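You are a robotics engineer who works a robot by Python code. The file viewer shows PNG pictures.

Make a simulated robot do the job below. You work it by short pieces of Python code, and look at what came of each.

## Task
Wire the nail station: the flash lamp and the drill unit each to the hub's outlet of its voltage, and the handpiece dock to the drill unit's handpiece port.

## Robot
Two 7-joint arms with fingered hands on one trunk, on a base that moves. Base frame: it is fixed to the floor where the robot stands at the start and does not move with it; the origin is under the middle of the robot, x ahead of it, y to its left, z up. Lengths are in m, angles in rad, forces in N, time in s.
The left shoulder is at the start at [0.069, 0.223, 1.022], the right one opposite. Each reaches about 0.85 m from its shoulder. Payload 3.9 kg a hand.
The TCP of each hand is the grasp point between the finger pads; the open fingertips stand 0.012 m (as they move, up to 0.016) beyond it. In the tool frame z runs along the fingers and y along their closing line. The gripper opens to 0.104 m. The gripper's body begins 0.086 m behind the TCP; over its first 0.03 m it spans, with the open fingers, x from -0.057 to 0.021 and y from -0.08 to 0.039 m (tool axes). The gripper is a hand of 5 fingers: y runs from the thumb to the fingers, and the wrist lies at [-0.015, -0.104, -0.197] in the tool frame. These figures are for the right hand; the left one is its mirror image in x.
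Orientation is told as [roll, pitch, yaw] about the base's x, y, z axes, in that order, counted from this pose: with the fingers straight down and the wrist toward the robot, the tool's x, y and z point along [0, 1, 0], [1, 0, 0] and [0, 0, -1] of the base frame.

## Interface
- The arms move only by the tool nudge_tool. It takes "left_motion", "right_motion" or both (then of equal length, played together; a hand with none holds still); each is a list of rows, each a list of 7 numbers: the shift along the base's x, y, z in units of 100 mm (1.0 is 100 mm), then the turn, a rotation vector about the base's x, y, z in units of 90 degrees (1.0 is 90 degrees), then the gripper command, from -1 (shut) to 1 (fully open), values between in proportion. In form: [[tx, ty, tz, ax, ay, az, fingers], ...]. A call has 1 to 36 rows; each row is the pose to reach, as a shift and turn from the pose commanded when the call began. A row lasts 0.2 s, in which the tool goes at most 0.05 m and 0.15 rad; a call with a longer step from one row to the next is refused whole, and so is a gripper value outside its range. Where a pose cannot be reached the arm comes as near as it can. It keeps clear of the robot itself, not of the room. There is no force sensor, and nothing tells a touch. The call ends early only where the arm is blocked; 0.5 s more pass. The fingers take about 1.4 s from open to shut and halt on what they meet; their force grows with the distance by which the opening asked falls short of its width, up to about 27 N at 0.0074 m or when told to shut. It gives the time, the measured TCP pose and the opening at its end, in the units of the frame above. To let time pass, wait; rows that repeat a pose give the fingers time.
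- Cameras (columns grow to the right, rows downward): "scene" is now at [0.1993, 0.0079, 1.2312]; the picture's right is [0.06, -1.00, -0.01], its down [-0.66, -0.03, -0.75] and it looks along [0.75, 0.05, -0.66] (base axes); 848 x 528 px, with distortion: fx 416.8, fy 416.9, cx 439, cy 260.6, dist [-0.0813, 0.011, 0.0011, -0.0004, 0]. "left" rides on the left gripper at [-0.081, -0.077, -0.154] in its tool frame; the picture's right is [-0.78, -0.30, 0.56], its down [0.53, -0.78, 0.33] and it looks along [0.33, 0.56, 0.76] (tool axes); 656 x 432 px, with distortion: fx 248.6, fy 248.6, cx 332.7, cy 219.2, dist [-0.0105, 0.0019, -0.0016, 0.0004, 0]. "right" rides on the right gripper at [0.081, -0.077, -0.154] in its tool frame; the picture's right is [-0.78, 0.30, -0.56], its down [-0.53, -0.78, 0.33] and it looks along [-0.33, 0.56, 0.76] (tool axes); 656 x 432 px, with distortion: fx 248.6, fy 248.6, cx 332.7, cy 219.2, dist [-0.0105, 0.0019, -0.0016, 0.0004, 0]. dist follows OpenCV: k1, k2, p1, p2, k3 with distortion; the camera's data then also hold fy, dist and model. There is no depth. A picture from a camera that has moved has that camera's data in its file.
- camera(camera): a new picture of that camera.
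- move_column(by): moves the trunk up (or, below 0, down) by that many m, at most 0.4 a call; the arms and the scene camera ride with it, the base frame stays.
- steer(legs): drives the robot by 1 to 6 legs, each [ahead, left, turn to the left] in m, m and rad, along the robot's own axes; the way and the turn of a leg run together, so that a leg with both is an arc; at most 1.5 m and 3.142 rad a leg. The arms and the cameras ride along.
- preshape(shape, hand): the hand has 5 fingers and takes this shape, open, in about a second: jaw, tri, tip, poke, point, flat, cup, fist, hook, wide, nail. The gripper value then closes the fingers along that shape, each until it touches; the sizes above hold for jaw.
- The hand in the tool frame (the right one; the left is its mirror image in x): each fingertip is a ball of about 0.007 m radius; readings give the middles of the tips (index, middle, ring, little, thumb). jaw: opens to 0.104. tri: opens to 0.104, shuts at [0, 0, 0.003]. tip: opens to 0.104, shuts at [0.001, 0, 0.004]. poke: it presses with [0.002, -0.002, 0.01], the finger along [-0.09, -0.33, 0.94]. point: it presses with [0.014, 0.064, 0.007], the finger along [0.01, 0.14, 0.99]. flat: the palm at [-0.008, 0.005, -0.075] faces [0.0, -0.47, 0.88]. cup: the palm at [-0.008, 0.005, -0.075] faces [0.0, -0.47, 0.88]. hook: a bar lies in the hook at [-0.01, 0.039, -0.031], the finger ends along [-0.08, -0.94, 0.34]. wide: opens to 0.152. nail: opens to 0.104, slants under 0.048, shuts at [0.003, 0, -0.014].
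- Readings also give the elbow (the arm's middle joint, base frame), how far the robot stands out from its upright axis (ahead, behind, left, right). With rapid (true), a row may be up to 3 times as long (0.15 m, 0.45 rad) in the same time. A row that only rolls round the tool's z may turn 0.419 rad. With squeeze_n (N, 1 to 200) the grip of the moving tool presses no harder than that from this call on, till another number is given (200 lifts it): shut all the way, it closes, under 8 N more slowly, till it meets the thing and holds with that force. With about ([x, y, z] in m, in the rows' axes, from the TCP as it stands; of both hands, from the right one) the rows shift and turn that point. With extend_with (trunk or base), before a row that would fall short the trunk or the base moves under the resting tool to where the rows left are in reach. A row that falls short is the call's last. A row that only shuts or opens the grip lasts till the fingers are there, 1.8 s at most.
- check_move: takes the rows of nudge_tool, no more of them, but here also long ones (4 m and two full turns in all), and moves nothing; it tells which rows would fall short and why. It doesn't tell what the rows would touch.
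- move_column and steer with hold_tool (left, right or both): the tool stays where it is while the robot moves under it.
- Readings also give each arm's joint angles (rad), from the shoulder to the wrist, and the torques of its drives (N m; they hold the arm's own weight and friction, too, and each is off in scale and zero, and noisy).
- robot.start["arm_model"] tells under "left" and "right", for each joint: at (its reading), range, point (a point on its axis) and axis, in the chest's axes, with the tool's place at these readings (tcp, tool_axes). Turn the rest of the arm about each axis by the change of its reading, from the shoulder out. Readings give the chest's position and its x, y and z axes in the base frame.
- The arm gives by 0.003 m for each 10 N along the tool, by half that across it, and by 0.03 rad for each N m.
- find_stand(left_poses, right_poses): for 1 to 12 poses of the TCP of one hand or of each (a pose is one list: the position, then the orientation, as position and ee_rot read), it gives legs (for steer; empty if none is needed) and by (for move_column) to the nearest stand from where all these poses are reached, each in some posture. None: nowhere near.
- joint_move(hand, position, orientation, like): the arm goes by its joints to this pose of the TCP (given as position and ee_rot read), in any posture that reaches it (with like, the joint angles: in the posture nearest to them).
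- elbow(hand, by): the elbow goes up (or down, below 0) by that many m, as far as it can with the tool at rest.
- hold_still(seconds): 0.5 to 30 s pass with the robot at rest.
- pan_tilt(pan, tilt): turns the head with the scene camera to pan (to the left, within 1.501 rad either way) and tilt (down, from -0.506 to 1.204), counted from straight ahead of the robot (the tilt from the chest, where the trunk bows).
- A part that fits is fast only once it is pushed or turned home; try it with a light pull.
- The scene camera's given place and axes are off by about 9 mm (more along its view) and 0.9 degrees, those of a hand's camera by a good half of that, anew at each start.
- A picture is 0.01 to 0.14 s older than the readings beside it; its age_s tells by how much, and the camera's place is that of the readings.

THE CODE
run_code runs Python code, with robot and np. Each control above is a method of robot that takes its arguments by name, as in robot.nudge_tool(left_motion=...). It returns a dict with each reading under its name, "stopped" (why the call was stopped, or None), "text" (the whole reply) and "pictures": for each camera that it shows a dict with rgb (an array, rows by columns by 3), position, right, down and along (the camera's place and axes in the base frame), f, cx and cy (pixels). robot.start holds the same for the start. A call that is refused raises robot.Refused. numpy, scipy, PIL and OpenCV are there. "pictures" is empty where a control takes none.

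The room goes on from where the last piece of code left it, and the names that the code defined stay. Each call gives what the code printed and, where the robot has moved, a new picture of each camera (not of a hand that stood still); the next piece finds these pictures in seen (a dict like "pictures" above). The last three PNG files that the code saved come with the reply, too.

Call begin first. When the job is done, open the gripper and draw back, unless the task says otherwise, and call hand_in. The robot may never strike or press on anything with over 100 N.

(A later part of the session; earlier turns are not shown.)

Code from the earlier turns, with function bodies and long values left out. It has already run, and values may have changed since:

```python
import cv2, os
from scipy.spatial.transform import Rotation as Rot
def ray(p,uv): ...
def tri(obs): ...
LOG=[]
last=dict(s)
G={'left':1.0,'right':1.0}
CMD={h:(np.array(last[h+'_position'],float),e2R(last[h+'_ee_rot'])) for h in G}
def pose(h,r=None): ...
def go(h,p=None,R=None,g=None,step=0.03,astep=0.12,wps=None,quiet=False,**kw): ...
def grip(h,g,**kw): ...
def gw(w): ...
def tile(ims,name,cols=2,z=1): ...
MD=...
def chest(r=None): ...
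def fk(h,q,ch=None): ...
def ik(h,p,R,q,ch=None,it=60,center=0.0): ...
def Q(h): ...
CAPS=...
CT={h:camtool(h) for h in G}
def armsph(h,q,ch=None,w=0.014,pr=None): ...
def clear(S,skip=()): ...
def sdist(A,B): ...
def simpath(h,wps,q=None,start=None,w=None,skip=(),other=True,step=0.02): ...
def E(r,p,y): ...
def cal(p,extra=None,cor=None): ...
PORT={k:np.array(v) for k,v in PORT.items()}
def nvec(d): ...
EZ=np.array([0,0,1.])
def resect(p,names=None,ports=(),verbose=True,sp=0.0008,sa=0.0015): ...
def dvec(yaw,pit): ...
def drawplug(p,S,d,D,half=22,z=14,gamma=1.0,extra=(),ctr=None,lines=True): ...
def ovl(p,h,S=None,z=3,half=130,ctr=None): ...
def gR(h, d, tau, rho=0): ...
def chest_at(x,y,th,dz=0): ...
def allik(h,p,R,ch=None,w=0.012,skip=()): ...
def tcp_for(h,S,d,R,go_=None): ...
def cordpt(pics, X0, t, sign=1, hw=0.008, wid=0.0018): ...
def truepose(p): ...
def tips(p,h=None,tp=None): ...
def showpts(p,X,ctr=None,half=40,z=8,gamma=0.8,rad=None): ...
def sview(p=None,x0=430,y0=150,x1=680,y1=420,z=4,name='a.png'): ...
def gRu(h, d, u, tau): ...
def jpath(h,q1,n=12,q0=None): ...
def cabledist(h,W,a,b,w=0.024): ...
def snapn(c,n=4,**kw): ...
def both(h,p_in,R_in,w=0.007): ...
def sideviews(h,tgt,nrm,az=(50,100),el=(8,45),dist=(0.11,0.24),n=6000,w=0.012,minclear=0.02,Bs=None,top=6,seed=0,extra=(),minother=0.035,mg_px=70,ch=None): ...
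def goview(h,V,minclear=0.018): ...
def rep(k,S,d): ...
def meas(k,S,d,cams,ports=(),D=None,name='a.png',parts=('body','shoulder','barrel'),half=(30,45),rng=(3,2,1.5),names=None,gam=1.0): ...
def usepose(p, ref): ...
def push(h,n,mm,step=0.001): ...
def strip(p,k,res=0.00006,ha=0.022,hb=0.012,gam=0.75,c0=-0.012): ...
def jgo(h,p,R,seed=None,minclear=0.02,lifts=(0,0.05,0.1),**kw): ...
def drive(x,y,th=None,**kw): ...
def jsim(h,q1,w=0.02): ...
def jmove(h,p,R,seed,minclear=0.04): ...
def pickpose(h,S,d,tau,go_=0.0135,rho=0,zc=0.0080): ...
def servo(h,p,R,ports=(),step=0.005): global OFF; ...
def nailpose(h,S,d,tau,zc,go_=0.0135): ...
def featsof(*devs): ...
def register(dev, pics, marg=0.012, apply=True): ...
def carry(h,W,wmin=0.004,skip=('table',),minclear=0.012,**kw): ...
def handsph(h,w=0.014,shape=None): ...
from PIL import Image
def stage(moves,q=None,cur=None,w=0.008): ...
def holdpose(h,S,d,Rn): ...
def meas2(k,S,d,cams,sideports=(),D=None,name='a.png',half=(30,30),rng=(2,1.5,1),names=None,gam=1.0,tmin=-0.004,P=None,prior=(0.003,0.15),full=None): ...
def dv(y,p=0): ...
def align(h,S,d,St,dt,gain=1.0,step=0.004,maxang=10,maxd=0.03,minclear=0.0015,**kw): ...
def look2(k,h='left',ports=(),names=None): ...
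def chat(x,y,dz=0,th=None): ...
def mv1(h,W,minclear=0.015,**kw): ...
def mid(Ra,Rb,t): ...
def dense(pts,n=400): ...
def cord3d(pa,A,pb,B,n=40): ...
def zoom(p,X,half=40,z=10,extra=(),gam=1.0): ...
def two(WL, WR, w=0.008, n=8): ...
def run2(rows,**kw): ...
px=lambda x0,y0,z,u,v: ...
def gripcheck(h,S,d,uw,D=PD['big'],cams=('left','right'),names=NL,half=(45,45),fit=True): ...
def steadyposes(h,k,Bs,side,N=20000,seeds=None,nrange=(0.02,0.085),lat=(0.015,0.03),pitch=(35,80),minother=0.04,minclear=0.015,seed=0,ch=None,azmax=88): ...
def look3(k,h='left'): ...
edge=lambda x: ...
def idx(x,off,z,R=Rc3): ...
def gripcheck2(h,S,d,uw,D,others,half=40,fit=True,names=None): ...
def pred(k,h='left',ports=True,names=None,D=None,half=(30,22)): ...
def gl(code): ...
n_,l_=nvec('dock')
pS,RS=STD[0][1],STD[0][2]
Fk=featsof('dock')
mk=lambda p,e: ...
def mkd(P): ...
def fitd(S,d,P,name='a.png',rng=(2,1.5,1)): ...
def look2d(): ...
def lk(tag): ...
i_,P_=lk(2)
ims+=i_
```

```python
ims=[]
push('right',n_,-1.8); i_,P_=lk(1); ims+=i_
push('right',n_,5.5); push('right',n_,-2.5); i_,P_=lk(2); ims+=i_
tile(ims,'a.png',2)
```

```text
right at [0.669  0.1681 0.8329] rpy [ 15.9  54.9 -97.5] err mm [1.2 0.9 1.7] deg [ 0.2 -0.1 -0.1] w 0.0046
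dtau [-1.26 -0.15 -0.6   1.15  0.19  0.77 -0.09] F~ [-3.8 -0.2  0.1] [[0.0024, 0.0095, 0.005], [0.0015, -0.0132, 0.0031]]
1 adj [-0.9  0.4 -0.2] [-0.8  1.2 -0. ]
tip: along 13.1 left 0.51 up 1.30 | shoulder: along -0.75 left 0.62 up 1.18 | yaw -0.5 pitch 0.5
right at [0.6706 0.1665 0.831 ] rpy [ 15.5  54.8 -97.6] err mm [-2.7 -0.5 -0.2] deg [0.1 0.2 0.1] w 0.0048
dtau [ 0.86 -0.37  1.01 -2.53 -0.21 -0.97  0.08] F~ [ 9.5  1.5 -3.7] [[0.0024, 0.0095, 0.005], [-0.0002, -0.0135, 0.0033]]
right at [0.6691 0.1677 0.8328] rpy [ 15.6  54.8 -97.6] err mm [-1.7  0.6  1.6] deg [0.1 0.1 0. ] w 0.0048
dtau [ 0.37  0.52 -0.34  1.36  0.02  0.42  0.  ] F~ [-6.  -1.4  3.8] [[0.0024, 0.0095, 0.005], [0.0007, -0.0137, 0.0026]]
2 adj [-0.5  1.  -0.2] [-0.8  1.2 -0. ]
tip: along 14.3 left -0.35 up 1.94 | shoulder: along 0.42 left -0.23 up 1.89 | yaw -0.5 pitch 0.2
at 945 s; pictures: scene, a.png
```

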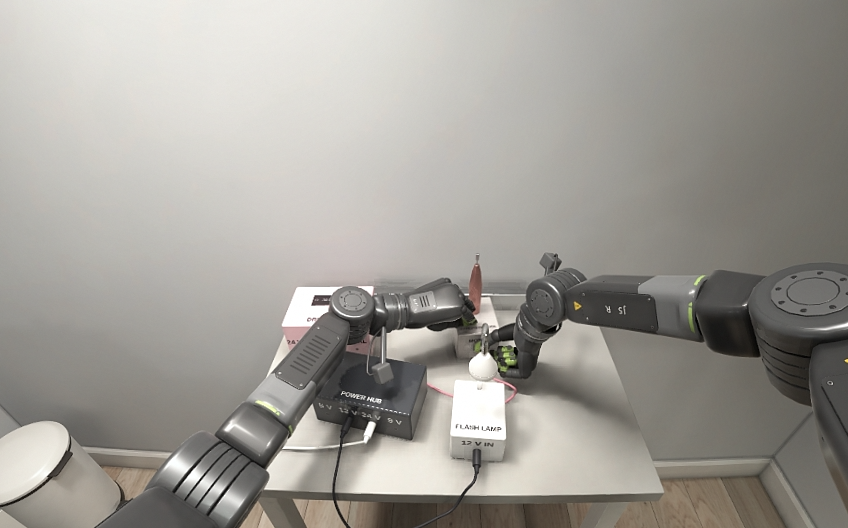

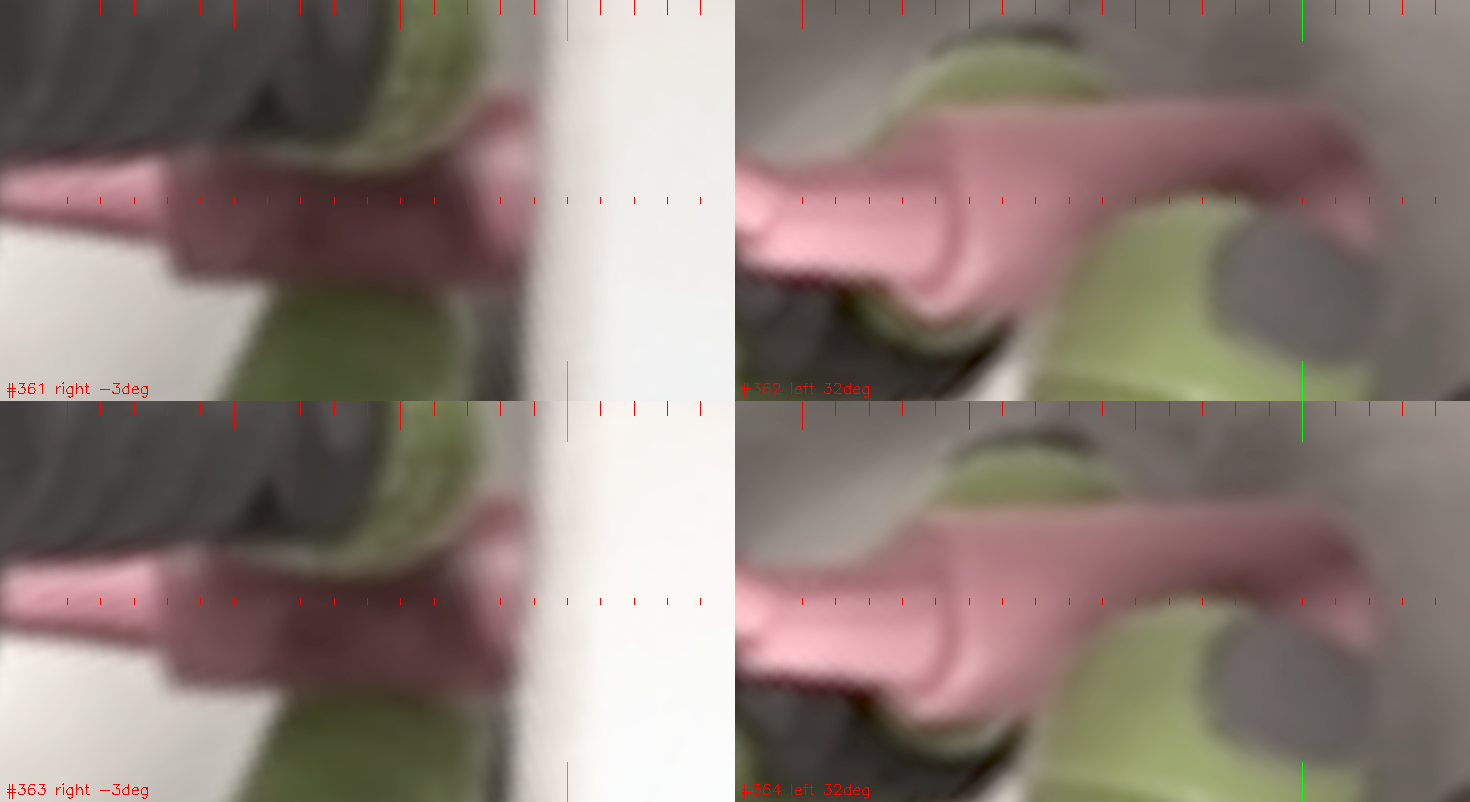

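```python
grip('right',gw(0.021)); p,R=CMD['right']; u_=R[:,2]-n_*(R[:,2]@n_); u_/=np.linalg.norm(u_)
W=[(p-u_*0.02-n_*0.003,R),(p-u_*0.05-n_*0.005+EZ*0.01,R)]
print(simpath('right',W,w=0.021))
go('right',wps=W,step=0.005)
a=resect(snapn('left'),names=Fk); b=resect(snapn('right'),names=Fk)
tile([strip(b,'dock'),strip(a,'dock',gam=0.6)],'a.png',2)
```

```text
right at [0.6689 0.1675 0.8333] rpy [ 15.6  54.8 -97.6] err mm [-1.9  0.4  2.1] deg [0.1 0.1 0. ] w 0.0203
{'q': array([ 1.5597,  0.5144, -1.8997,  1.1917, -1.3605,  0.8841, -0.7682]), 'err': np.float64(0.0), 'clear': (0.0048, 'dock', 12, 0), 'other': 0.024}
right at [0.6644 0.1276 0.8715] rpy [ 15.6  54.8 -97.6] err mm [-0.5  0.6  0.5] deg [0.1 0.1 0. ] w 0.0206
resect 365 left 2 max px 0.07 TkA [-0.9  1.1 -0.2] [-0.03 -0.03  0.01]
resect 366 right 1 max px 0.02 TkD [-0.3  1.6 -0.3] [-0.05 -0.02 -0.01]
at 950 s; pictures: scene, right, a.png
```

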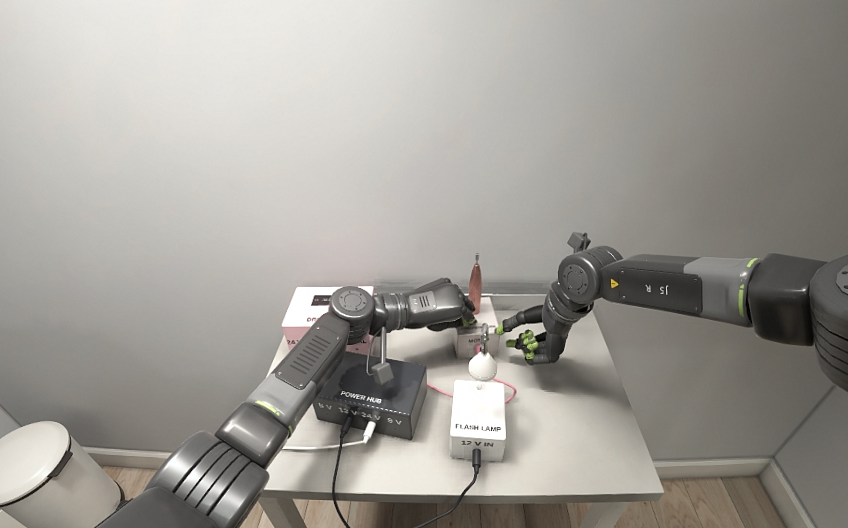

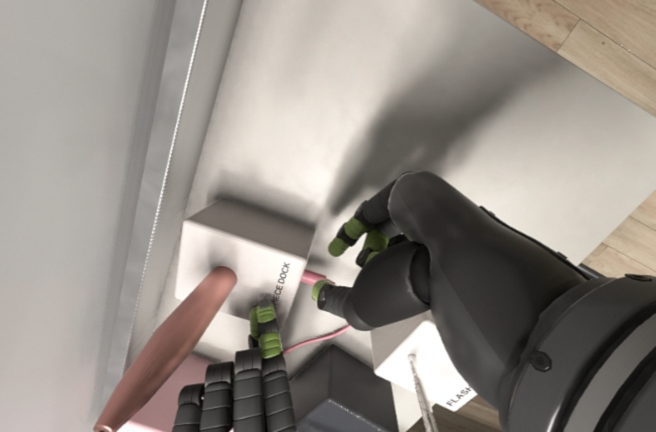

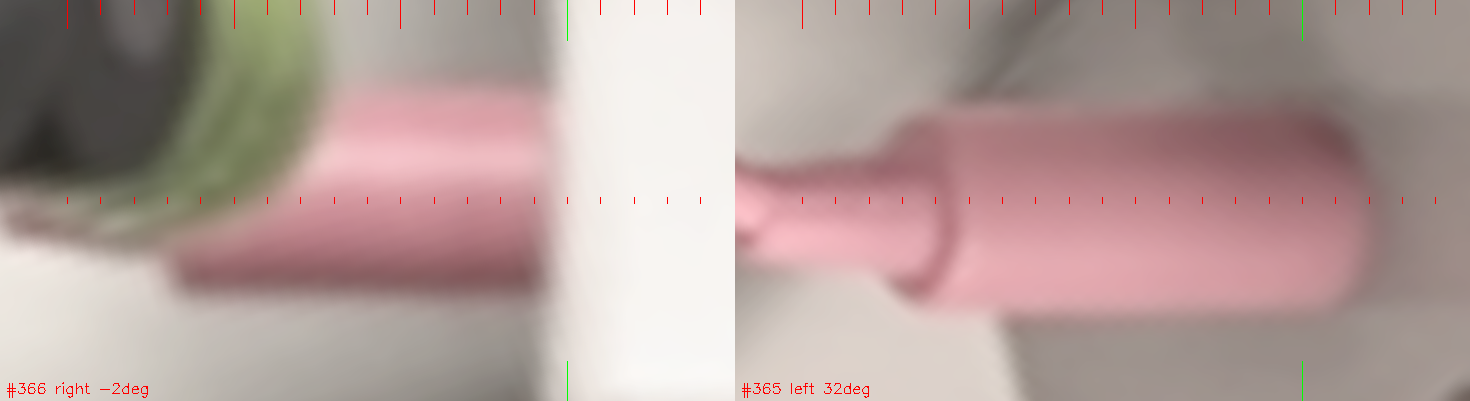

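```python
print(CMD['left'][0],pose('left')[0])
CMD['left']=(CMD['left'][0]-np.array([-0.0013,-0.0005,0.0083]),RS)
CAPS['plug_dock']=(PORT['dock'].copy(),PORT['dock']-n_*0.028,0.006)
go('left',CMD['left'][0]+np.array([-0.003,0.006,0.03]),RS,step=0.006)
mv1('left',[(pS+[-0.01,0.05,0.08],RS),([0.68,0.32,1.05],RS)],minclear=0.01)
R=CMD['right'][1]
mv1('right',[([0.66,0.10,0.93],R),([0.65,0.08,1.08],R)],minclear=0.012)
c=resect(snapn('scene')); a=resect(snapn('left')); b=resect(snapn('right'))
```

```text
[0.7041 0.1887 0.8788] [0.7054 0.1889 0.8769]
left at [0.7    0.1945 0.901 ] rpy [ 24.8 -36.2 -95.8] err mm [-2.4 -0.7  0.5] deg [-0.  -0.2  0.1] w 0.0002
left at [0.6797 0.3179 1.05  ] rpy [ 24.6 -36.2 -95.7] err mm [-0.3 -2.1  0. ] deg [-0.1 -0.1  0.1] w 0.0002
right at [0.6491 0.0811 1.0815] rpy [ 15.5  54.8 -97.7] err mm [-0.9  1.1  1.5] deg [0.1 0.2 0.1] w 0.0206
resect 367 scene 18 max px 0.16 TlD [0.1 1.4 0.3] [0.08 0.   0.03]
resect 368 left 4 max px 0.15 TkA [ 0.5  0.2 -0.9] [0.   0.07 0.  ]
resect 369 right 8 max px 0.24 TdrD [0.7 0.7 0. ] [-0.04 -0.04  0.1 ]
at 956 s; pictures: scene, right, left
```

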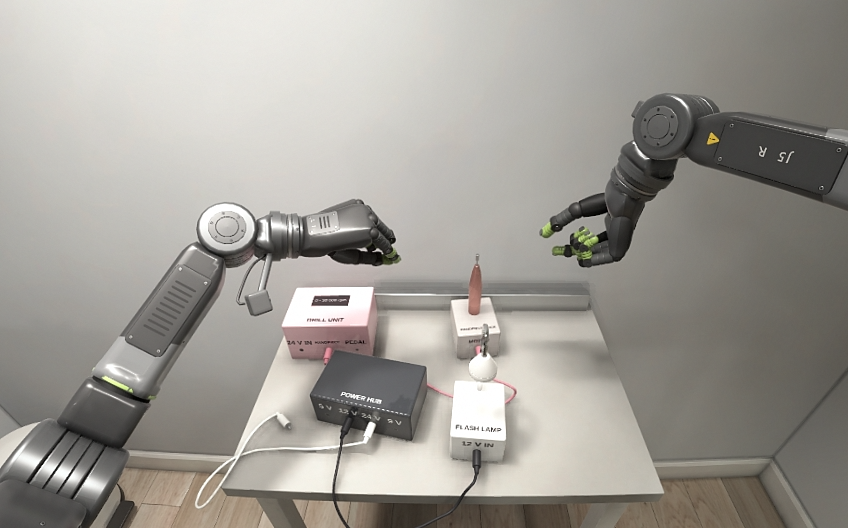

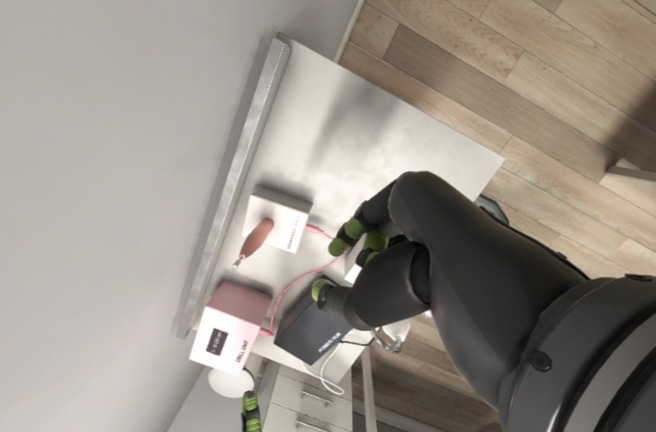

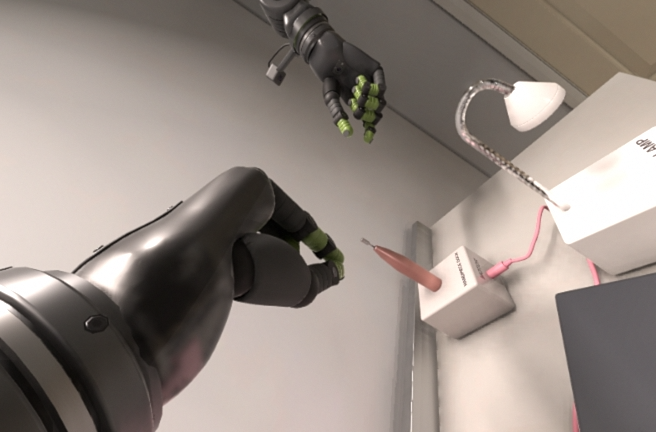

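```python
Image.fromarray(cv2.resize(c['rgb'][380:528,170:400],None,fx=6,fy=6,interpolation=cv2.INTER_CUBIC)).save('a.png')
nd,ld=nvec('drill')
for base in [(0.069,0.328,0),(0.09,0.42,0),(0.10,0.50,0),(0.10,0.58,0)]:
  chh=chat(*base); print(base)
  for tau,rho in ((24,-30),(24,-45),(24,-55)):
        R=gR('left',nd,tau,rho); p=tcp_for('left',PORT['d24'],nd,R,0.0135); o=[]
        for seed in ([1.5,0.5,-1.6,1.5,1.5,0.9,0.5],[1.0,0.3,-0.6,1.2,1.5,-0.9,-2.0],[1.3,0.3,-1.6,1.5,-1.5,0.8,-0.5]):
            q,e=ik('left',p,R,seed,chh,it=150,center=0.1)
            if e<0.002:
                Sx=armsph('left',q,chh,0.012); o.append((q.round(2).tolist(),clear(Sx,('drill',))[:2]))
        print(' ',tau,rho,o)
print([(p['id'],p['rd']['robot x, y, heading'],p['rd']['left_joint angles']) for p in (LOG[270],LOG[285])])
print(MD['left']['rng'].T, Q('left'),Q('right'))
```

```text
(0.069, 0.328, 0)
  24 -30 [([0.79, -0.34, 0.61, 1.37, 2.49, 1.48, -1.8], (0.0144, 'table')), ([1.38, 0.71, -1.68, 1.37, -2.06, 1.16, -0.5], (0.0144, 'table'))]
  24 -45 [([1.06, 0.77, -1.17, 1.33, 1.1, -1.16, 2.4], (0.0117, 'table')), ([1.27, 0.8, -1.52, 1.33, -1.87, 1.0, -0.67], (0.0117, 'table'))]
  24 -55 [([1.11, 0.82, -1.28, 1.28, 1.37, -0.98, 2.3], (0.0102, 'table')), ([1.19, 0.84, -1.42, 1.28, -1.7, 0.92, -0.83], (0.0102, 'table'))]
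(0.09, 0.42, 0)
  24 -30 [([0.67, -0.36, 0.28, 1.39, 2.56, 1.57, -1.53], (0.0144, 'table')), ([1.42, 0.54, -1.76, 1.39, -2.07, 1.22, -0.29], (0.0144, 'table'))]
  24 -45 [([0.73, -0.4, 0.53, 1.41, 2.7, 1.58, -1.66], (0.0117, 'table')), ([1.31, 0.66, -1.6, 1.41, -1.97, 1.04, -0.4], (0.0117, 'table'))]
  24 -55 [([0.97, 0.66, -1.08, 1.39, 1.09, -1.13, 2.52], (0.0102, 'table')), ([1.23, 0.72, -1.5, 1.39, -1.86, 0.92, -0.52], (0.0102, 'table'))]
(0.1, 0.5, 0)
  24 -30 [([0.66, -0.39, 0.08, 1.3, 2.58, 1.59, -1.3], (0.0144, 'table')), ([1.45, 0.33, -1.8, 1.3, -2.03, 1.25, -0.19], (0.0144, 'table'))]
  24 -45 [([0.66, -0.4, 0.25, 1.36, 2.77, 1.58, -1.39], (0.0117, 'table')), ([1.35, 0.48, -1.66, 1.36, -2.0, 1.06, -0.25], (0.0117, 'table'))]
  24 -55 [([1.27, 0.55, -1.57, 1.38, -1.93, 0.94, -0.33], (0.0102, 'table'))]
(0.1, 0.58, 0)
  24 -30 [([0.75, -0.4, -0.12, 1.07, 2.66, 1.58, -1.05], (0.0144, 'table')), ([1.44, 0.1, -1.81, 1.07, -1.98, 1.26, -0.19], (0.0144, 'table'))]
  24 -45 [([0.7, -0.4, 0.04, 1.19, 2.83, 1.53, -1.14], (0.0117, 'table')), ([1.38, 0.25, -1.7, 1.19, -1.97, 1.07, -0.19], (0.0117, 'table'))]
  24 -55 [([1.31, 0.34, -1.63, 1.24, -1.94, 0.94, -0.24], (0.0102, 'table'))]
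[(270, [0.0691, 0.3282, -0.14], [0.922, 0.71, -0.501, 1.909, 1.007, -1.871, 2.712]), (285, [0.069, 0.3282, -0.14], [0.787, 0.543, -0.674, 1.408, 0.777, -1.396, 2.461])]
[[-1.1519 -0.4014 -2.5656  0.0349 -2.8623 -2.0071 -3.002 ]
 [ 2.9671  2.5656  2.5656  2.5133  2.8623  2.0071  3.002 ]] [ 0.967  0.49  -0.56   1.386  1.745 -0.997 -1.185] [ 2.035  0.634 -2.021  1.293 -1.052  1.159 -0.846]
at 956 s; pictures: a.png
```

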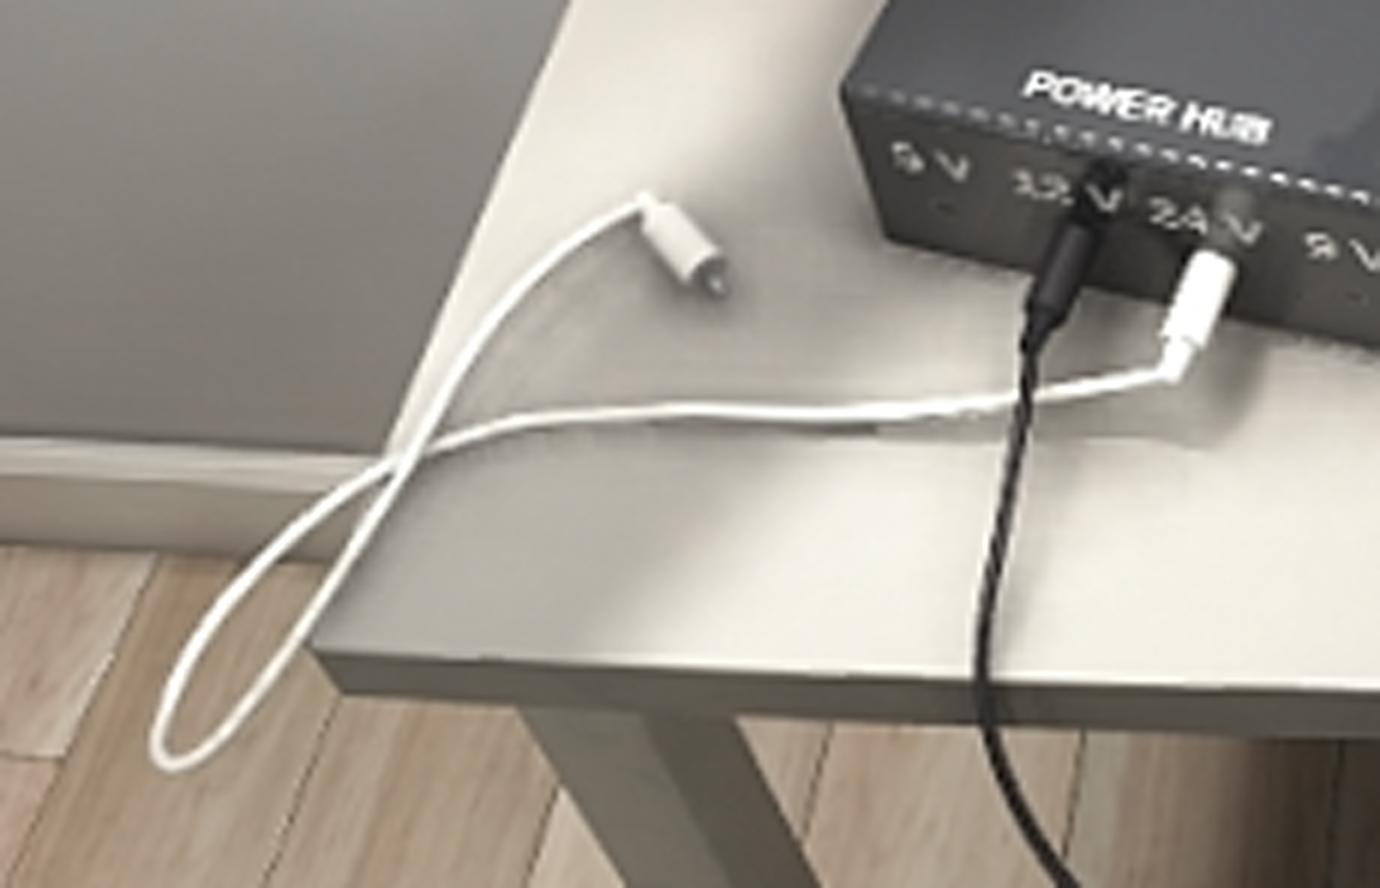

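```python
ch=chest(); Rc=CMD['right'][1]; RD=E(0,-25,90)
print(RD)
W=[([0.62,0.06,1.14],mid(Rc,RD,0.33)),([0.56,0.05,1.16],mid(Rc,RD,0.66)),([0.50,0.05,1.15],RD)]
print(np.degrees(np.linalg.norm(Rot.from_matrix(RD@Rc.T).as_rotvec())))
stage([('right',[w]) for w in W],w=0.02)
# check pinch reach from new base
for base in [(0.09,0.50,0),(0.07,0.56,0),(0.05,0.62,0)]:
    chh=chat(*base)
    for R_,nm in ((E(0,-25,90),'a'),(E(0,0,90),'b'),(E(-20,-10,90),'c'),(E(20,-10,90),'d'),(E(0,20,90),'e')):
        q,e=ik('right',np.array([0.49,0.605,0.81]),R_,[1.5,0.3,-1.6,1.4,0.5,0.3,1.2],chh,it=200,center=0.1)
        print(base,nm,R_[:,2].round(2),round(e,3),q.round(2),clear(armsph('right',q,chh,0.02),('table',)))
```

```text
[[-1.      0.      0.    ]
 [ 0.      0.9063  0.4226]
 [ 0.      0.4226 -0.9063]]
170.2536403978005
right [ 1.98  0.49 -1.8   0.88 -0.88  1.76 -0.09] 0.0 (0.1067, 'wall', 23, 0) 0.199 sep 0.282
right [ 1.97  0.6  -1.77  0.89 -0.53  1.85  0.84] 0.0 (0.1357, 'wall', 33, 3) 0.238 sep 0.315
right [ 1.89  0.95 -1.69  1.33 -0.39  1.44  1.81] 0.0 (0.1486, 'wall', 33, 0) 0.26 sep 0.34
(0.09, 0.5, 0) a [ 0.    0.42 -0.91] 0.0 [ 1.22  0.22 -1.8   1.39 -0.72  0.42  1.78] (0.037, 'hub', 33)
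(0.09, 0.5, 0) b [ 0.  0. -1.] 0.0 [ 1.59 -0.05 -2.15  1.38 -0.98  0.42  2.45] (0.0999, 'hub', 1)
(0.09, 0.5, 0) c [ 0.34  0.16 -0.93] 0.0 [ 1.04  0.23 -1.56  1.66  0.88 -0.63 -0.28] (0.0797, 'shade', 29)
(0.09, 0.5, 0) d [-0.34  0.16 -0.93] 0.0 [ 1.2   0.01 -1.64  1.01 -0.97  0.97  2.17] (0.0404, 'hub', 33)
(0.09, 0.5, 0) e [-0.   -0.34 -0.94] 0.029 [ 1.87 -0.4  -2.57  1.28 -0.28  0.45  2.19] (0.1137, 'hub', 2)
(0.07, 0.56, 0) a [ 0.    0.42 -0.91] 0.0 [ 1.15  0.35 -1.65  1.37 -0.82  0.59  1.76] (0.037, 'hub', 33)
(0.07, 0.56, 0) b [ 0.  0. -1.] 0.0 [ 1.45  0.17 -1.93  1.41 -1.23  0.62  2.43] (0.0999, 'hub', 1)
(0.07, 0.56, 0) c [ 0.34  0.16 -0.93] 0.0 [ 1.36  0.33 -1.92  1.69  0.99 -0.31 -0.11] (0.0997, 'shade', 30)
(0.07, 0.56, 0) d [-0.34  0.16 -0.93] 0.0 [ 1.21  0.11 -1.6   1.01 -0.95  1.06  2.09] (0.0404, 'hub', 33)
(0.07, 0.56, 0) e [-0.   -0.34 -0.94] 0.0 [ 1.24  0.01 -1.56  1.29 -1.79  1.21  2.69] (0.1061, 'shade', 39)
(0.05, 0.62, 0) a [ 0.    0.42 -0.91] 0.0 [ 1.1   0.44 -1.53  1.31 -0.83  0.76  1.68] (0.037, 'hub', 33)
(0.05, 0.62, 0) b [ 0.  0. -1.] 0.0 [ 1.33  0.32 -1.72  1.4  -1.31  0.79  2.31] (0.0999, 'hub', 1)
(0.05, 0.62, 0) c [ 0.34  0.16 -0.93] 0.0 [ 1.61  0.34 -2.26  1.67  0.13 -0.01  0.92] (0.1166, 'hub', 2)
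(0.05, 0.62, 0) d [-0.34  0.16 -0.93] 0.0 [ 1.21  0.2  -1.56  0.96 -0.93  1.17  1.99] (0.0404, 'hub', 33)
(0.05, 0.62, 0) e [-0.   -0.34 -0.94] 0.0 [ 1.28  0.15 -1.59  1.33 -1.71  1.17  2.59] (0.1363, 'shade', 39)
at 956 s; pictures: none, as the robot has not moved
```

```python
for w in W:
    if not mv1('right',[w]): break
print(Q('right'))
mv1('left',[([0.66,0.36,1.10],CMD['left'][1])])
chh=chat(0.08,0.53); 
for h in G:
    Sx=armsph(h,Q(h),ch,0.02); print(h,min(clear(Sx+np.array([0.011*t,0.2*t,0,0])) for t in np.linspace(0,1,11)))
r=drive(0.08,0.53); print(r['stopped'])
c2=resect(snapn('scene')); a=resect(snapn('left')); b=resect(snapn('right'))
```

```text
right at [0.6219 0.0603 1.1413] rpy [ -28.3   35.6 -174.1] err mm [1.9 0.3 1.3] deg [ 0.  -0.1 -0. ] w 0.0206
right at [0.5618 0.0498 1.1606] rpy [-28.   -0.2 141.9] err mm [ 1.8 -0.2  0.6] deg [0.1 0.1 0. ] w 0.0206
right at [0.5004 0.0503 1.1496] rpy [ -0.1 -24.9  89.8] err mm [ 0.4  0.3 -0.4] deg [-0.1 -0.1 -0.2] w 0.0206
[ 2.182  0.89  -2.183  1.335 -0.115  1.381  1.613]
left at [0.6578 0.36   1.1027] rpy [ 24.8 -36.2 -95.8] err mm [-2.2  0.   2.7] deg [-0.  -0.2  0.1] w 0.0002
left (0.1773, 'arc', 15)
right (0.1031, 'arc', 12)
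base [0.0794, 0.5237, -0.139] [0.61, 0.367, 0.478, 0.541]
None
resect 370 scene 19 max px 0.18 TlD [1.1 0.5 0.5] [ 0.04 -0.    0.04]
resect 371 left 12 max px 0.23 ThubA [ 0.2  0.3 -0.5] [-0.05  0.21 -0.  ]
resect 372 right 4 max px 0.12 TlC [-0.7 -0.4  0.3] [-0.07  0.06  0.1 ]
at 966 s; pictures: scene, right, left
```

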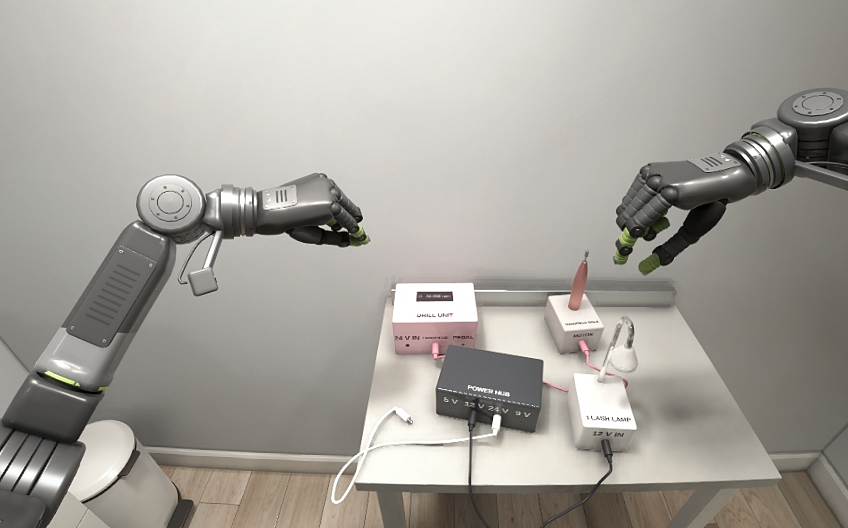

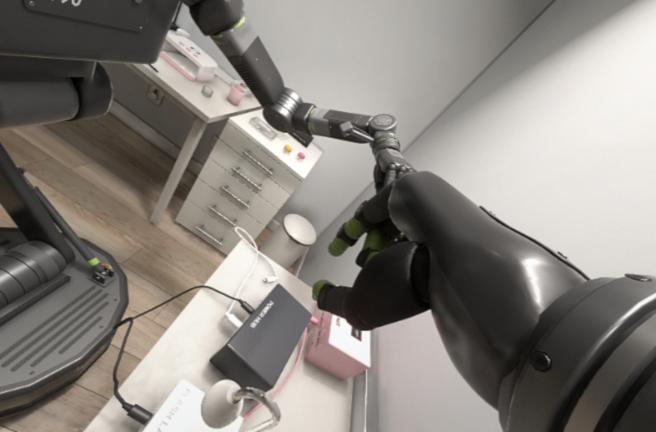

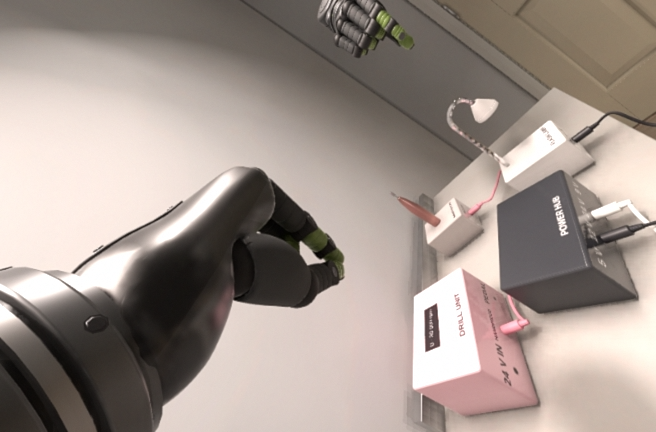

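```python
def cr(p,x0,y0,w,h,z): 
    im=cv2.resize(p['rgb'][y0:y0+h,x0:x0+w],None,fx=z,fy=z,interpolation=cv2.INTER_CUBIC).copy(); cv2.putText(im,f"#{p['id']} {x0},{y0} z{z}",(5,15),0,0.5,(255,0,0),1); return im
tile([cr(c,185,395,125,125,6),cr(c2,315,390,125,125,6)],'a.png',2)
Image.fromarray(cr(b,215,215,90,90,8)).save('b.png')
```

```text
at 966 s; pictures: a.png, b.png
```

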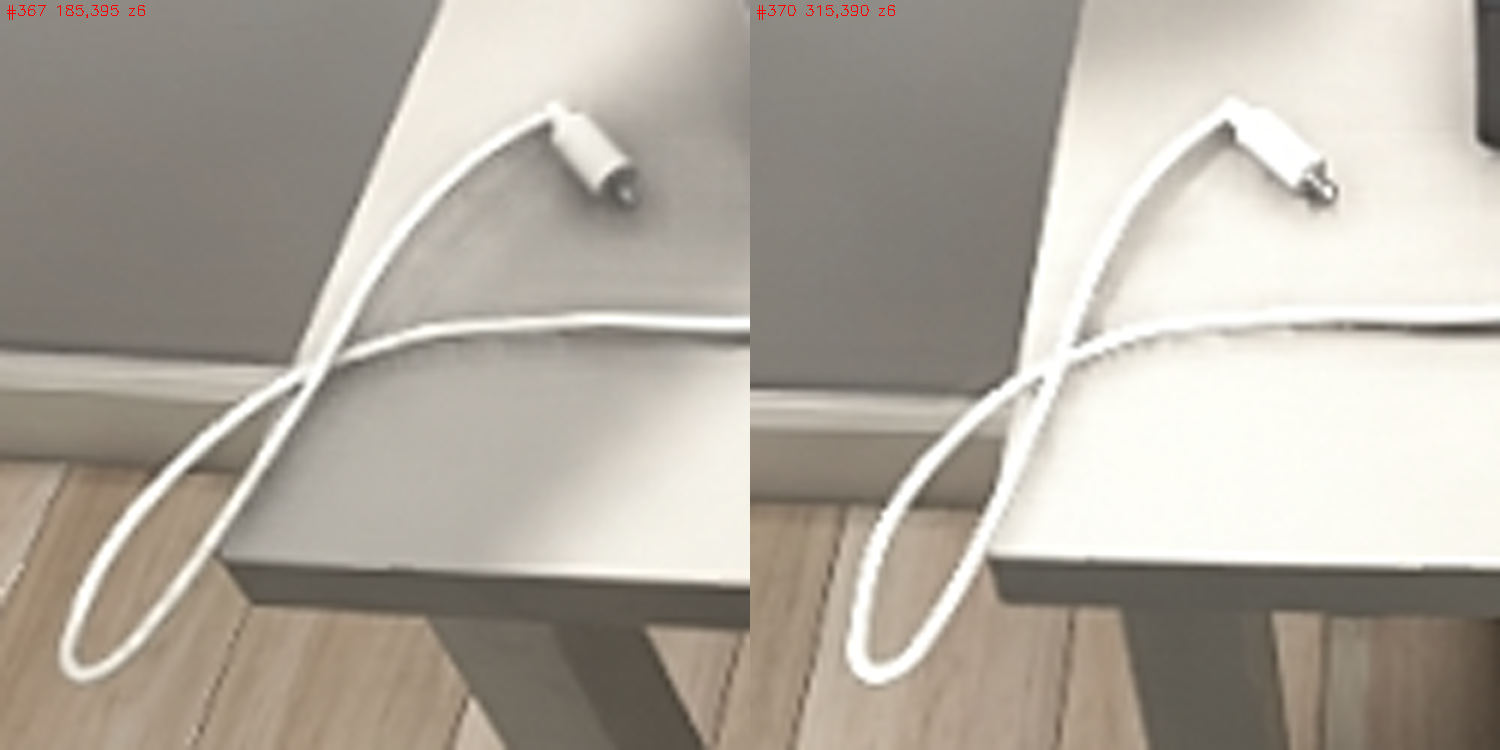

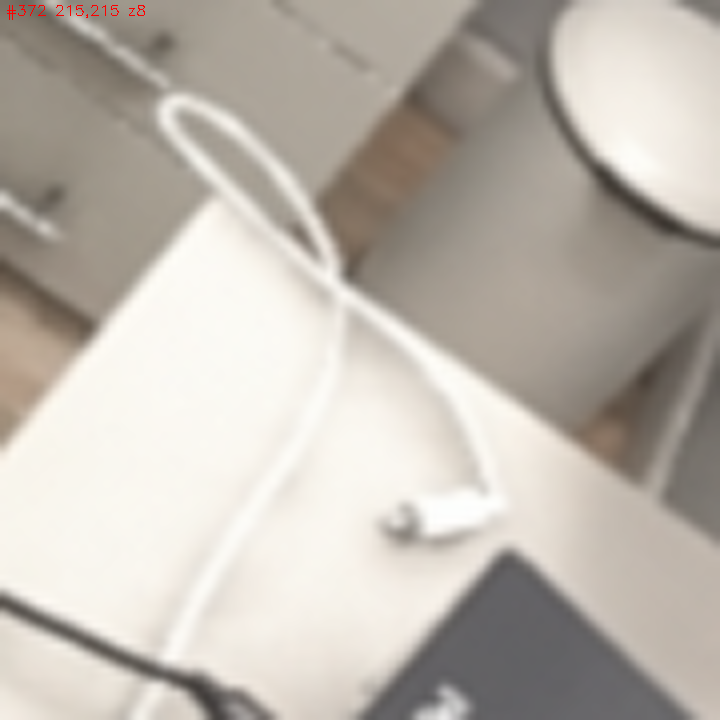

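```python
A1=[px(185,395,6,u,v) for u,v in [(550,116),(490,148),(440,192),(395,240),(355,300),(317,370),(275,440),(230,515),(190,575),(145,630),(105,668)]]
B1=[px(315,390,6,u-750,v) for u,v in [(1232,112),(1180,152),(1135,205),(1100,270),(1075,325),(1055,372),(1028,440),(998,505),(968,570),(935,630),(900,668),(878,677)]]
X1=cord3d(c,A1,c2,B1,22); s=np.r_[0,np.cumsum(np.linalg.norm(np.diff(X1,axis=0),axis=1))]; print(np.c_[X1,s])
A2=[px(185,395,6,u,v) for u,v in [(360,350),(317,372),(260,400),(200,445),(145,500),(100,565),(72,630)]]
B2=[px(315,390,6,u-750,v) for u,v in [(1140,332),(1095,345),(1050,365),(990,405),(940,452),(895,515),(865,585),(856,650)]]
X2=cord3d(c,A2,c2,B2,10); print(X2)
Sw=tri([(cal(c),px(185,395,6,618,180)),(cal(c2),px(315,390,6,1310-750,178)),(cal(b),px(215,215,8,415,522))]); print(Sw)
tile([zoom(b,X1[10],45,8,extra=list(X1)+list(X2))],'a.png',1)
```

```text
[[0.6005 0.5294 0.8077 0.    ]
 [0.5914 0.5346 0.8152 0.0129]
 [0.5851 0.5406 0.8171 0.0219]
 [0.5799 0.5471 0.8157 0.0303]
 [0.5734 0.5525 0.8154 0.0387]
 [0.5656 0.5569 0.8168 0.0478]
 [0.5574 0.5606 0.8182 0.0569]
 [0.5499 0.5641 0.8179 0.0652]
 [0.5432 0.5678 0.8159 0.0731]
 [0.5371 0.5716 0.8125 0.081 ]
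 [0.5309 0.5752 0.8094 0.0889]
 [0.524  0.5785 0.8075 0.0968]
 [0.5165 0.5812 0.8074 0.1047]
 [0.5095 0.5843 0.8064 0.1124]
 [0.5034 0.5879 0.804  0.1199]
 [0.4973 0.5915 0.8016 0.1273]
 [0.4909 0.5947 0.8004 0.1347]
 [0.4841 0.5977 0.8003 0.142 ]
 [0.4774 0.6008 0.8005 0.1494]
 [0.4709 0.604  0.8013 0.1567]
 [0.4648 0.6076 0.8023 0.1639]
 [0.4611 0.6135 0.7996 0.1714]]
[[0.537  0.5687 0.803 ]
 [0.537  0.5817 0.7949]
 [0.529  0.5889 0.8006]
 [0.5219 0.5963 0.8029]
 [0.5154 0.6041 0.802 ]
 [0.5077 0.6105 0.8018]
 [0.4993 0.6159 0.8017]
 [0.4906 0.6202 0.8009]
 [0.4814 0.6234 0.7995]
 [0.4713 0.6247 0.7989]]
(array([0.5789, 0.5082, 0.8066]), [array([-0.4, -0.1]), array([ 0. , -0.4]), array([-0.4,  0.2])])
at 966 s; pictures: a.png
```

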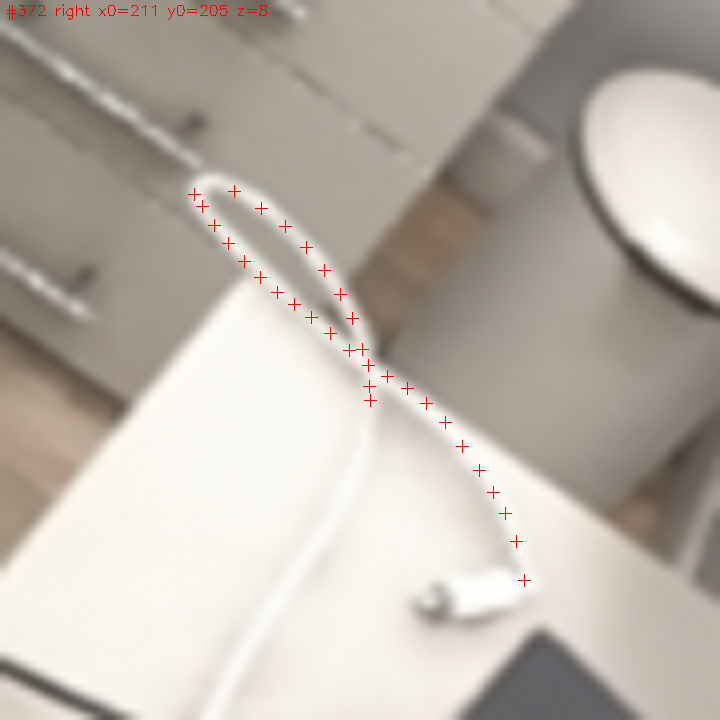

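```python
ch=chest(); Cw=np.array([0.5505,0.5638,0.8165]); cd=np.array([-0.89,0.455,0]); cd/=np.linalg.norm(cd)
for t in (0,-10,10):
    RW=gRu('right',cd,-EZ,t); pW=Cw-RW@np.array([0,0,0.0035])-EZ*0.0015
    r=simpath('right',[([0.52,0.45,1.10],RW),(pW+EZ*0.08,RW),(pW,RW)],w=0.02,other=None); print(t,RW[:,2].round(2),r, clear(armsph('right',r['q'],ch,0.02),('table',)))
RW=gRu('right',cd,-EZ,0)
PH=np.array([0.60,0.55,1.07]); qR,e=ik('right',PH,RW,r['q'],ch,center=0.05,it=150); print(qR,e); SR=armsph('right',qR,ch,0.003)
for yl in (-35,-50,-65,-80):
    Sg=PH-cd*0.015-EZ*0.098; RG=gRu('left',-EZ,dv(yl),22); pG=tcp_for('left',Sg,-EZ,RG,0.0135)
    q,e=ik('left',pG,RG,[1.5,0.1,-1.54,0.9,-0.39,1.09,0.32],ch,center=0.1,it=200); SL=armsph('left',q,ch,0.022)
    print(yl,round(e,3),q.round(2),clear(SL),round(sdist(SL,SR),3))
RG=gRu('left',-EZ,dv(-60),22); ct,cR=CT['left']
for pV in ([0.62,0.68,0.92],[0.60,0.70,0.90],[0.64,0.70,0.95],[0.62,0.66,0.88]):
    pV=np.array(pV); cam=pV+RG@ct; v=Cw-cam; vc=cR.T@RG.T@v; q,e=ik('left',pV,RG,[1.5,0.1,-1.54,0.9,-0.39,1.09,0.32],ch,center=0.1,it=200)
    print(pV,cam,(vc[:2]/vc[2]*248.6+[332,219]).round(),np.linalg.norm(v).round(3),q.round(2),round(e,3),clear(armsph('left',q,ch,0.022)))
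```

```text
0 [ 0.  0. -1.] {'q': array([ 1.8239, -0.1098, -2.5235,  1.41  , -0.2171,  0.0838,  2.275 ]), 'err': np.float64(0.0), 'clear': (0.0058, 'table', 15, 26), 'other': 9} (0.0593, 'hub', 2)
-10 [ 0.15 -0.08 -0.98] {'q': array([ 1.8692, -0.1608, -2.5438,  1.5203,  0.4243, -0.156 ,  1.5992]), 'err': np.float64(0.0), 'clear': (0.0056, 'table', 15, 26), 'other': 9} (0.0745, 'hub', 2)
10 [-0.15  0.08 -0.98] {'q': array([ 1.6753,  0.0183, -2.322 ,  1.2727, -0.4959,  0.339 ,  2.4437]), 'err': np.float64(0.0), 'clear': (0.006, 'table', 15, 26), 'other': 9} (0.0442, 'hub', 2)
[ 2.162   0.066  -2.2012  1.298  -0.528   0.6563  2.6423] 2.0955506750032402e-07
-35 0.0 [ 1.19  0.98 -1.39  1.86 -0.92  0.35  0.83] (0.1242, 'hub', 15) 0.013
-50 0.0 [ 1.13  0.9  -1.24  1.63 -0.7   0.77  0.52] (0.1254, 'hub', 15) 0.012
-65 0.0 [ 1.19  0.79 -1.26  1.37 -0.6   1.14  0.33] (0.1273, 'hub', 15) 0.011
-80 0.0 [ 1.32  0.63 -1.4   1.05 -0.49  1.5   0.15] (0.1255, 'drill', 12) 0.011
[0.62 0.68 0.92] [0.6005 0.8685 0.902 ] [393. 169.] 0.32 [ 1.06  0.96 -1.26  1.2  -0.49  1.31  0.06] 0.0 (0.1357, 'table', 15)
[0.6 0.7 0.9] [0.5805 0.8885 0.882 ] [382. 192.] 0.333 [ 0.99  1.01 -1.25  1.24 -0.47  1.31 -0.  ] 0.0 (0.1315, 'table', 15)
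[0.64 0.7  0.95] [0.6205 0.8885 0.932 ] [406. 150.] 0.352 [ 1.15  0.95 -1.29  1.11 -0.47  1.4   0.09] 0.0 (0.1734, 'table', 15)
[0.62 0.66 0.88] [0.6005 0.8485 0.862 ] [364. 177.] 0.293 [ 1.    0.88 -1.26  1.14 -0.51  1.28  0.  ] 0.0 (0.0919, 'table', 15)
at 966 s; pictures: none, as the robot has not moved
```

```python
print({k:v for k,v in last.items() if 'pan' in k or 'tilt' in k or 'head' in k or 'elbow' in k})
Image.fromarray(cr(b,100,20,260,240,4)).save('a.png')
print(cal(c2)['along'],cal(c2)['position'])
```

```text
{'left_elbow': [0.3914, 0.8847, 1.0411], 'right_elbow': [0.2226, 0.0288, 1.2935], 'robot x, y, heading': [0.0794, 0.5237, -0.139], 'head pan, tilt': [0.0, 0.6]}
[ 0.808  -0.0986 -0.5809] [0.1765 0.5048 1.409 ]
at 966 s; pictures: a.png
```

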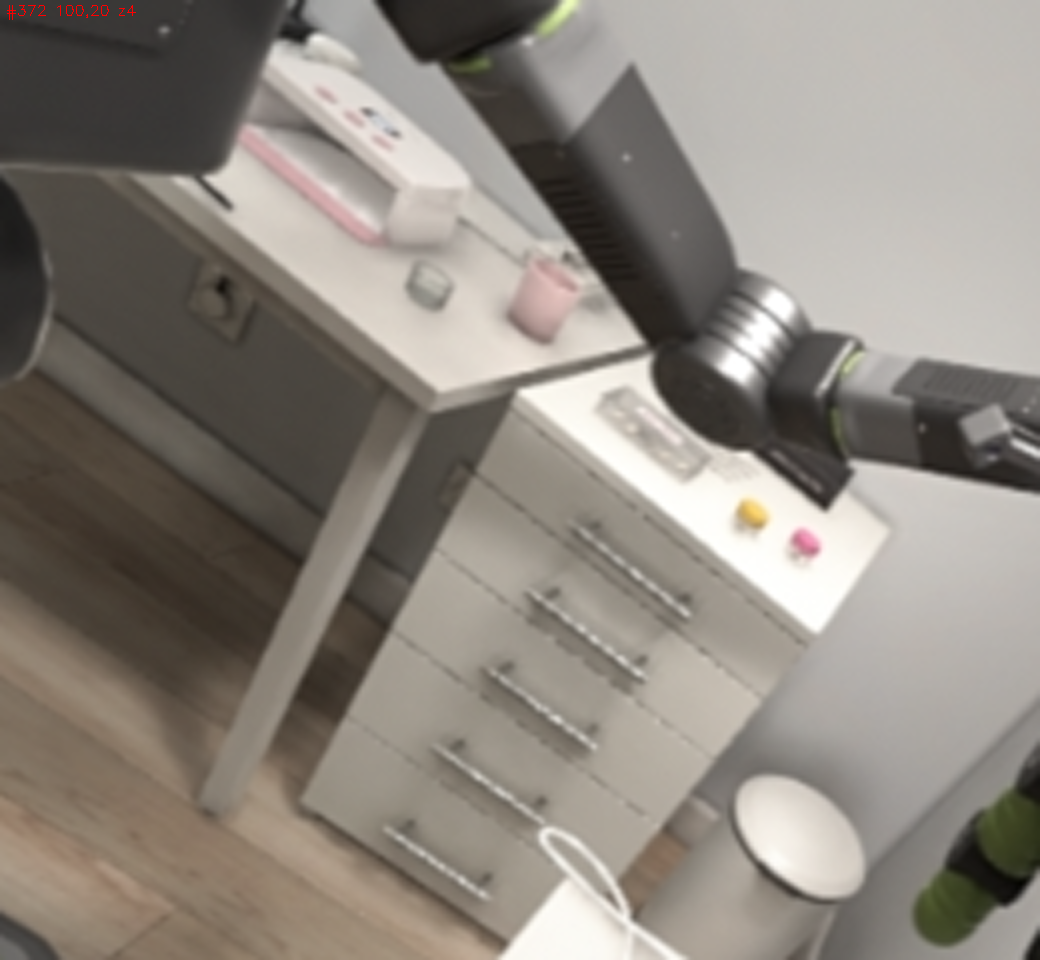

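```python
cb=cal(b)
for nm,uvb,uvt in (('leg',(218,812),(432,392)),('cab',(302,803),(518,395))):
    o,v=ray(cb,px(100,20,4,*uvb)); Xb=o+v*(0-o[2])/v[2]
    o,v=ray(cb,px(100,20,4,*uvt)); t=np.linalg.norm(Xb[:2]-o[:2])/np.linalg.norm(v[:2]); print(nm,Xb,o+v*t)
for uv in ((815,635),(890,527)):
    o,v=ray(cb,px(100,20,4,*uv)); print(o+v*(0.68-o[2])/v[2])
q,e=ik('left',np.array([0.62,0.68,0.95]),RG,[1.06,0.96,-1.26,1.2,-0.49,1.31,0.06],ch,center=0.05); x,R,pts,ax=fk('left',q,ch); print(q,pts[3],pts[5]); print(jsim('left',q))
```

```text
leg [0.1316 1.2035 0.    ] [0.1429 1.2065 0.719 ]
cab [0.2013 1.2905 0.    ] [0.1995 1.2901 0.7375]
[0.6436 1.3553 0.68  ]
[0.7254 1.9365 0.68  ]
[ 1.0972  0.9904 -1.2427  1.2581 -0.4959  1.3078  0.1301] [0.3391 0.9779 1.0958] [0.6218 0.8857 1.0378]
((0.0682, 'wall', 15), 0.299, array([0.6365, 0.5669, 0.9489]), array([0.8334, 0.6981, 1.1437]))
at 966 s; pictures: none, as the robot has not moved
```

```python
if mv1('left',[([0.56,0.62,1.10],CMD['left'][1])]):
    q,e=ik('left',np.array([0.58,0.68,1.05]),RG,[1.06,0.96,-1.26,1.2,-0.49,1.31,0.06],ch,center=0.05); js=jsim('left',q); print(js)
    if js[0][0]>0.11:
        r=jmove('left',[0.58,0.68,1.05],RG,q); print(r['stopped'])
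        grip('left',gw(0.022))
        mv1('left',[([0.62,0.68,0.91],RG)])
        print(Q('left'))
        a=resect(snapn('left')); tile([zoom(a,Cw,60,7,extra=list(X1)+list(X2))],'a.png',1)
```

```text
left at [0.5603 0.619  1.0987] rpy [ 24.8 -36.2 -95.7] err mm [ 0.3 -1.  -1.3] deg [-0.  -0.1  0.1] w 0.0002
((0.1733, 'wall', 15), 0.306, array([0.5608, 0.6305, 1.0506]), array([0.7337, 0.7005, 1.2216]))
[ 1.2018  1.1655 -1.1836  1.5565 -0.4786  1.2521  0.3579] 0.0 ((0.1731, 'wall', 15), 0.306, array([0.5608, 0.6305, 1.0489]), array([0.7341, 0.7014, 1.2205]))
[ 1.234  1.175 -1.218  1.567 -0.466  1.243  0.356] [0.1 0.1 0.1]
None
left at [0.5801 0.6802 1.0505] rpy [  68.    -0.1 -150. ] err mm [0.1 0.2 0.5] deg [-0.   0.1 -0. ] w 0.024
left at [0.6202 0.6812 0.9112] rpy [  68.1   -0.1 -149.9] err mm [0.2 1.2 1.2] deg [-0.1  0.1  0.1] w 0.0239
[ 1.037  0.955 -1.25   1.199 -0.496  1.307  0.049]
resect 373 left 2 max px 0.02 Tdhp [ 0.6  0.9 -0.4] [-0.08  0.06  0.  ]
at 974 s; pictures: scene, left, a.png
```

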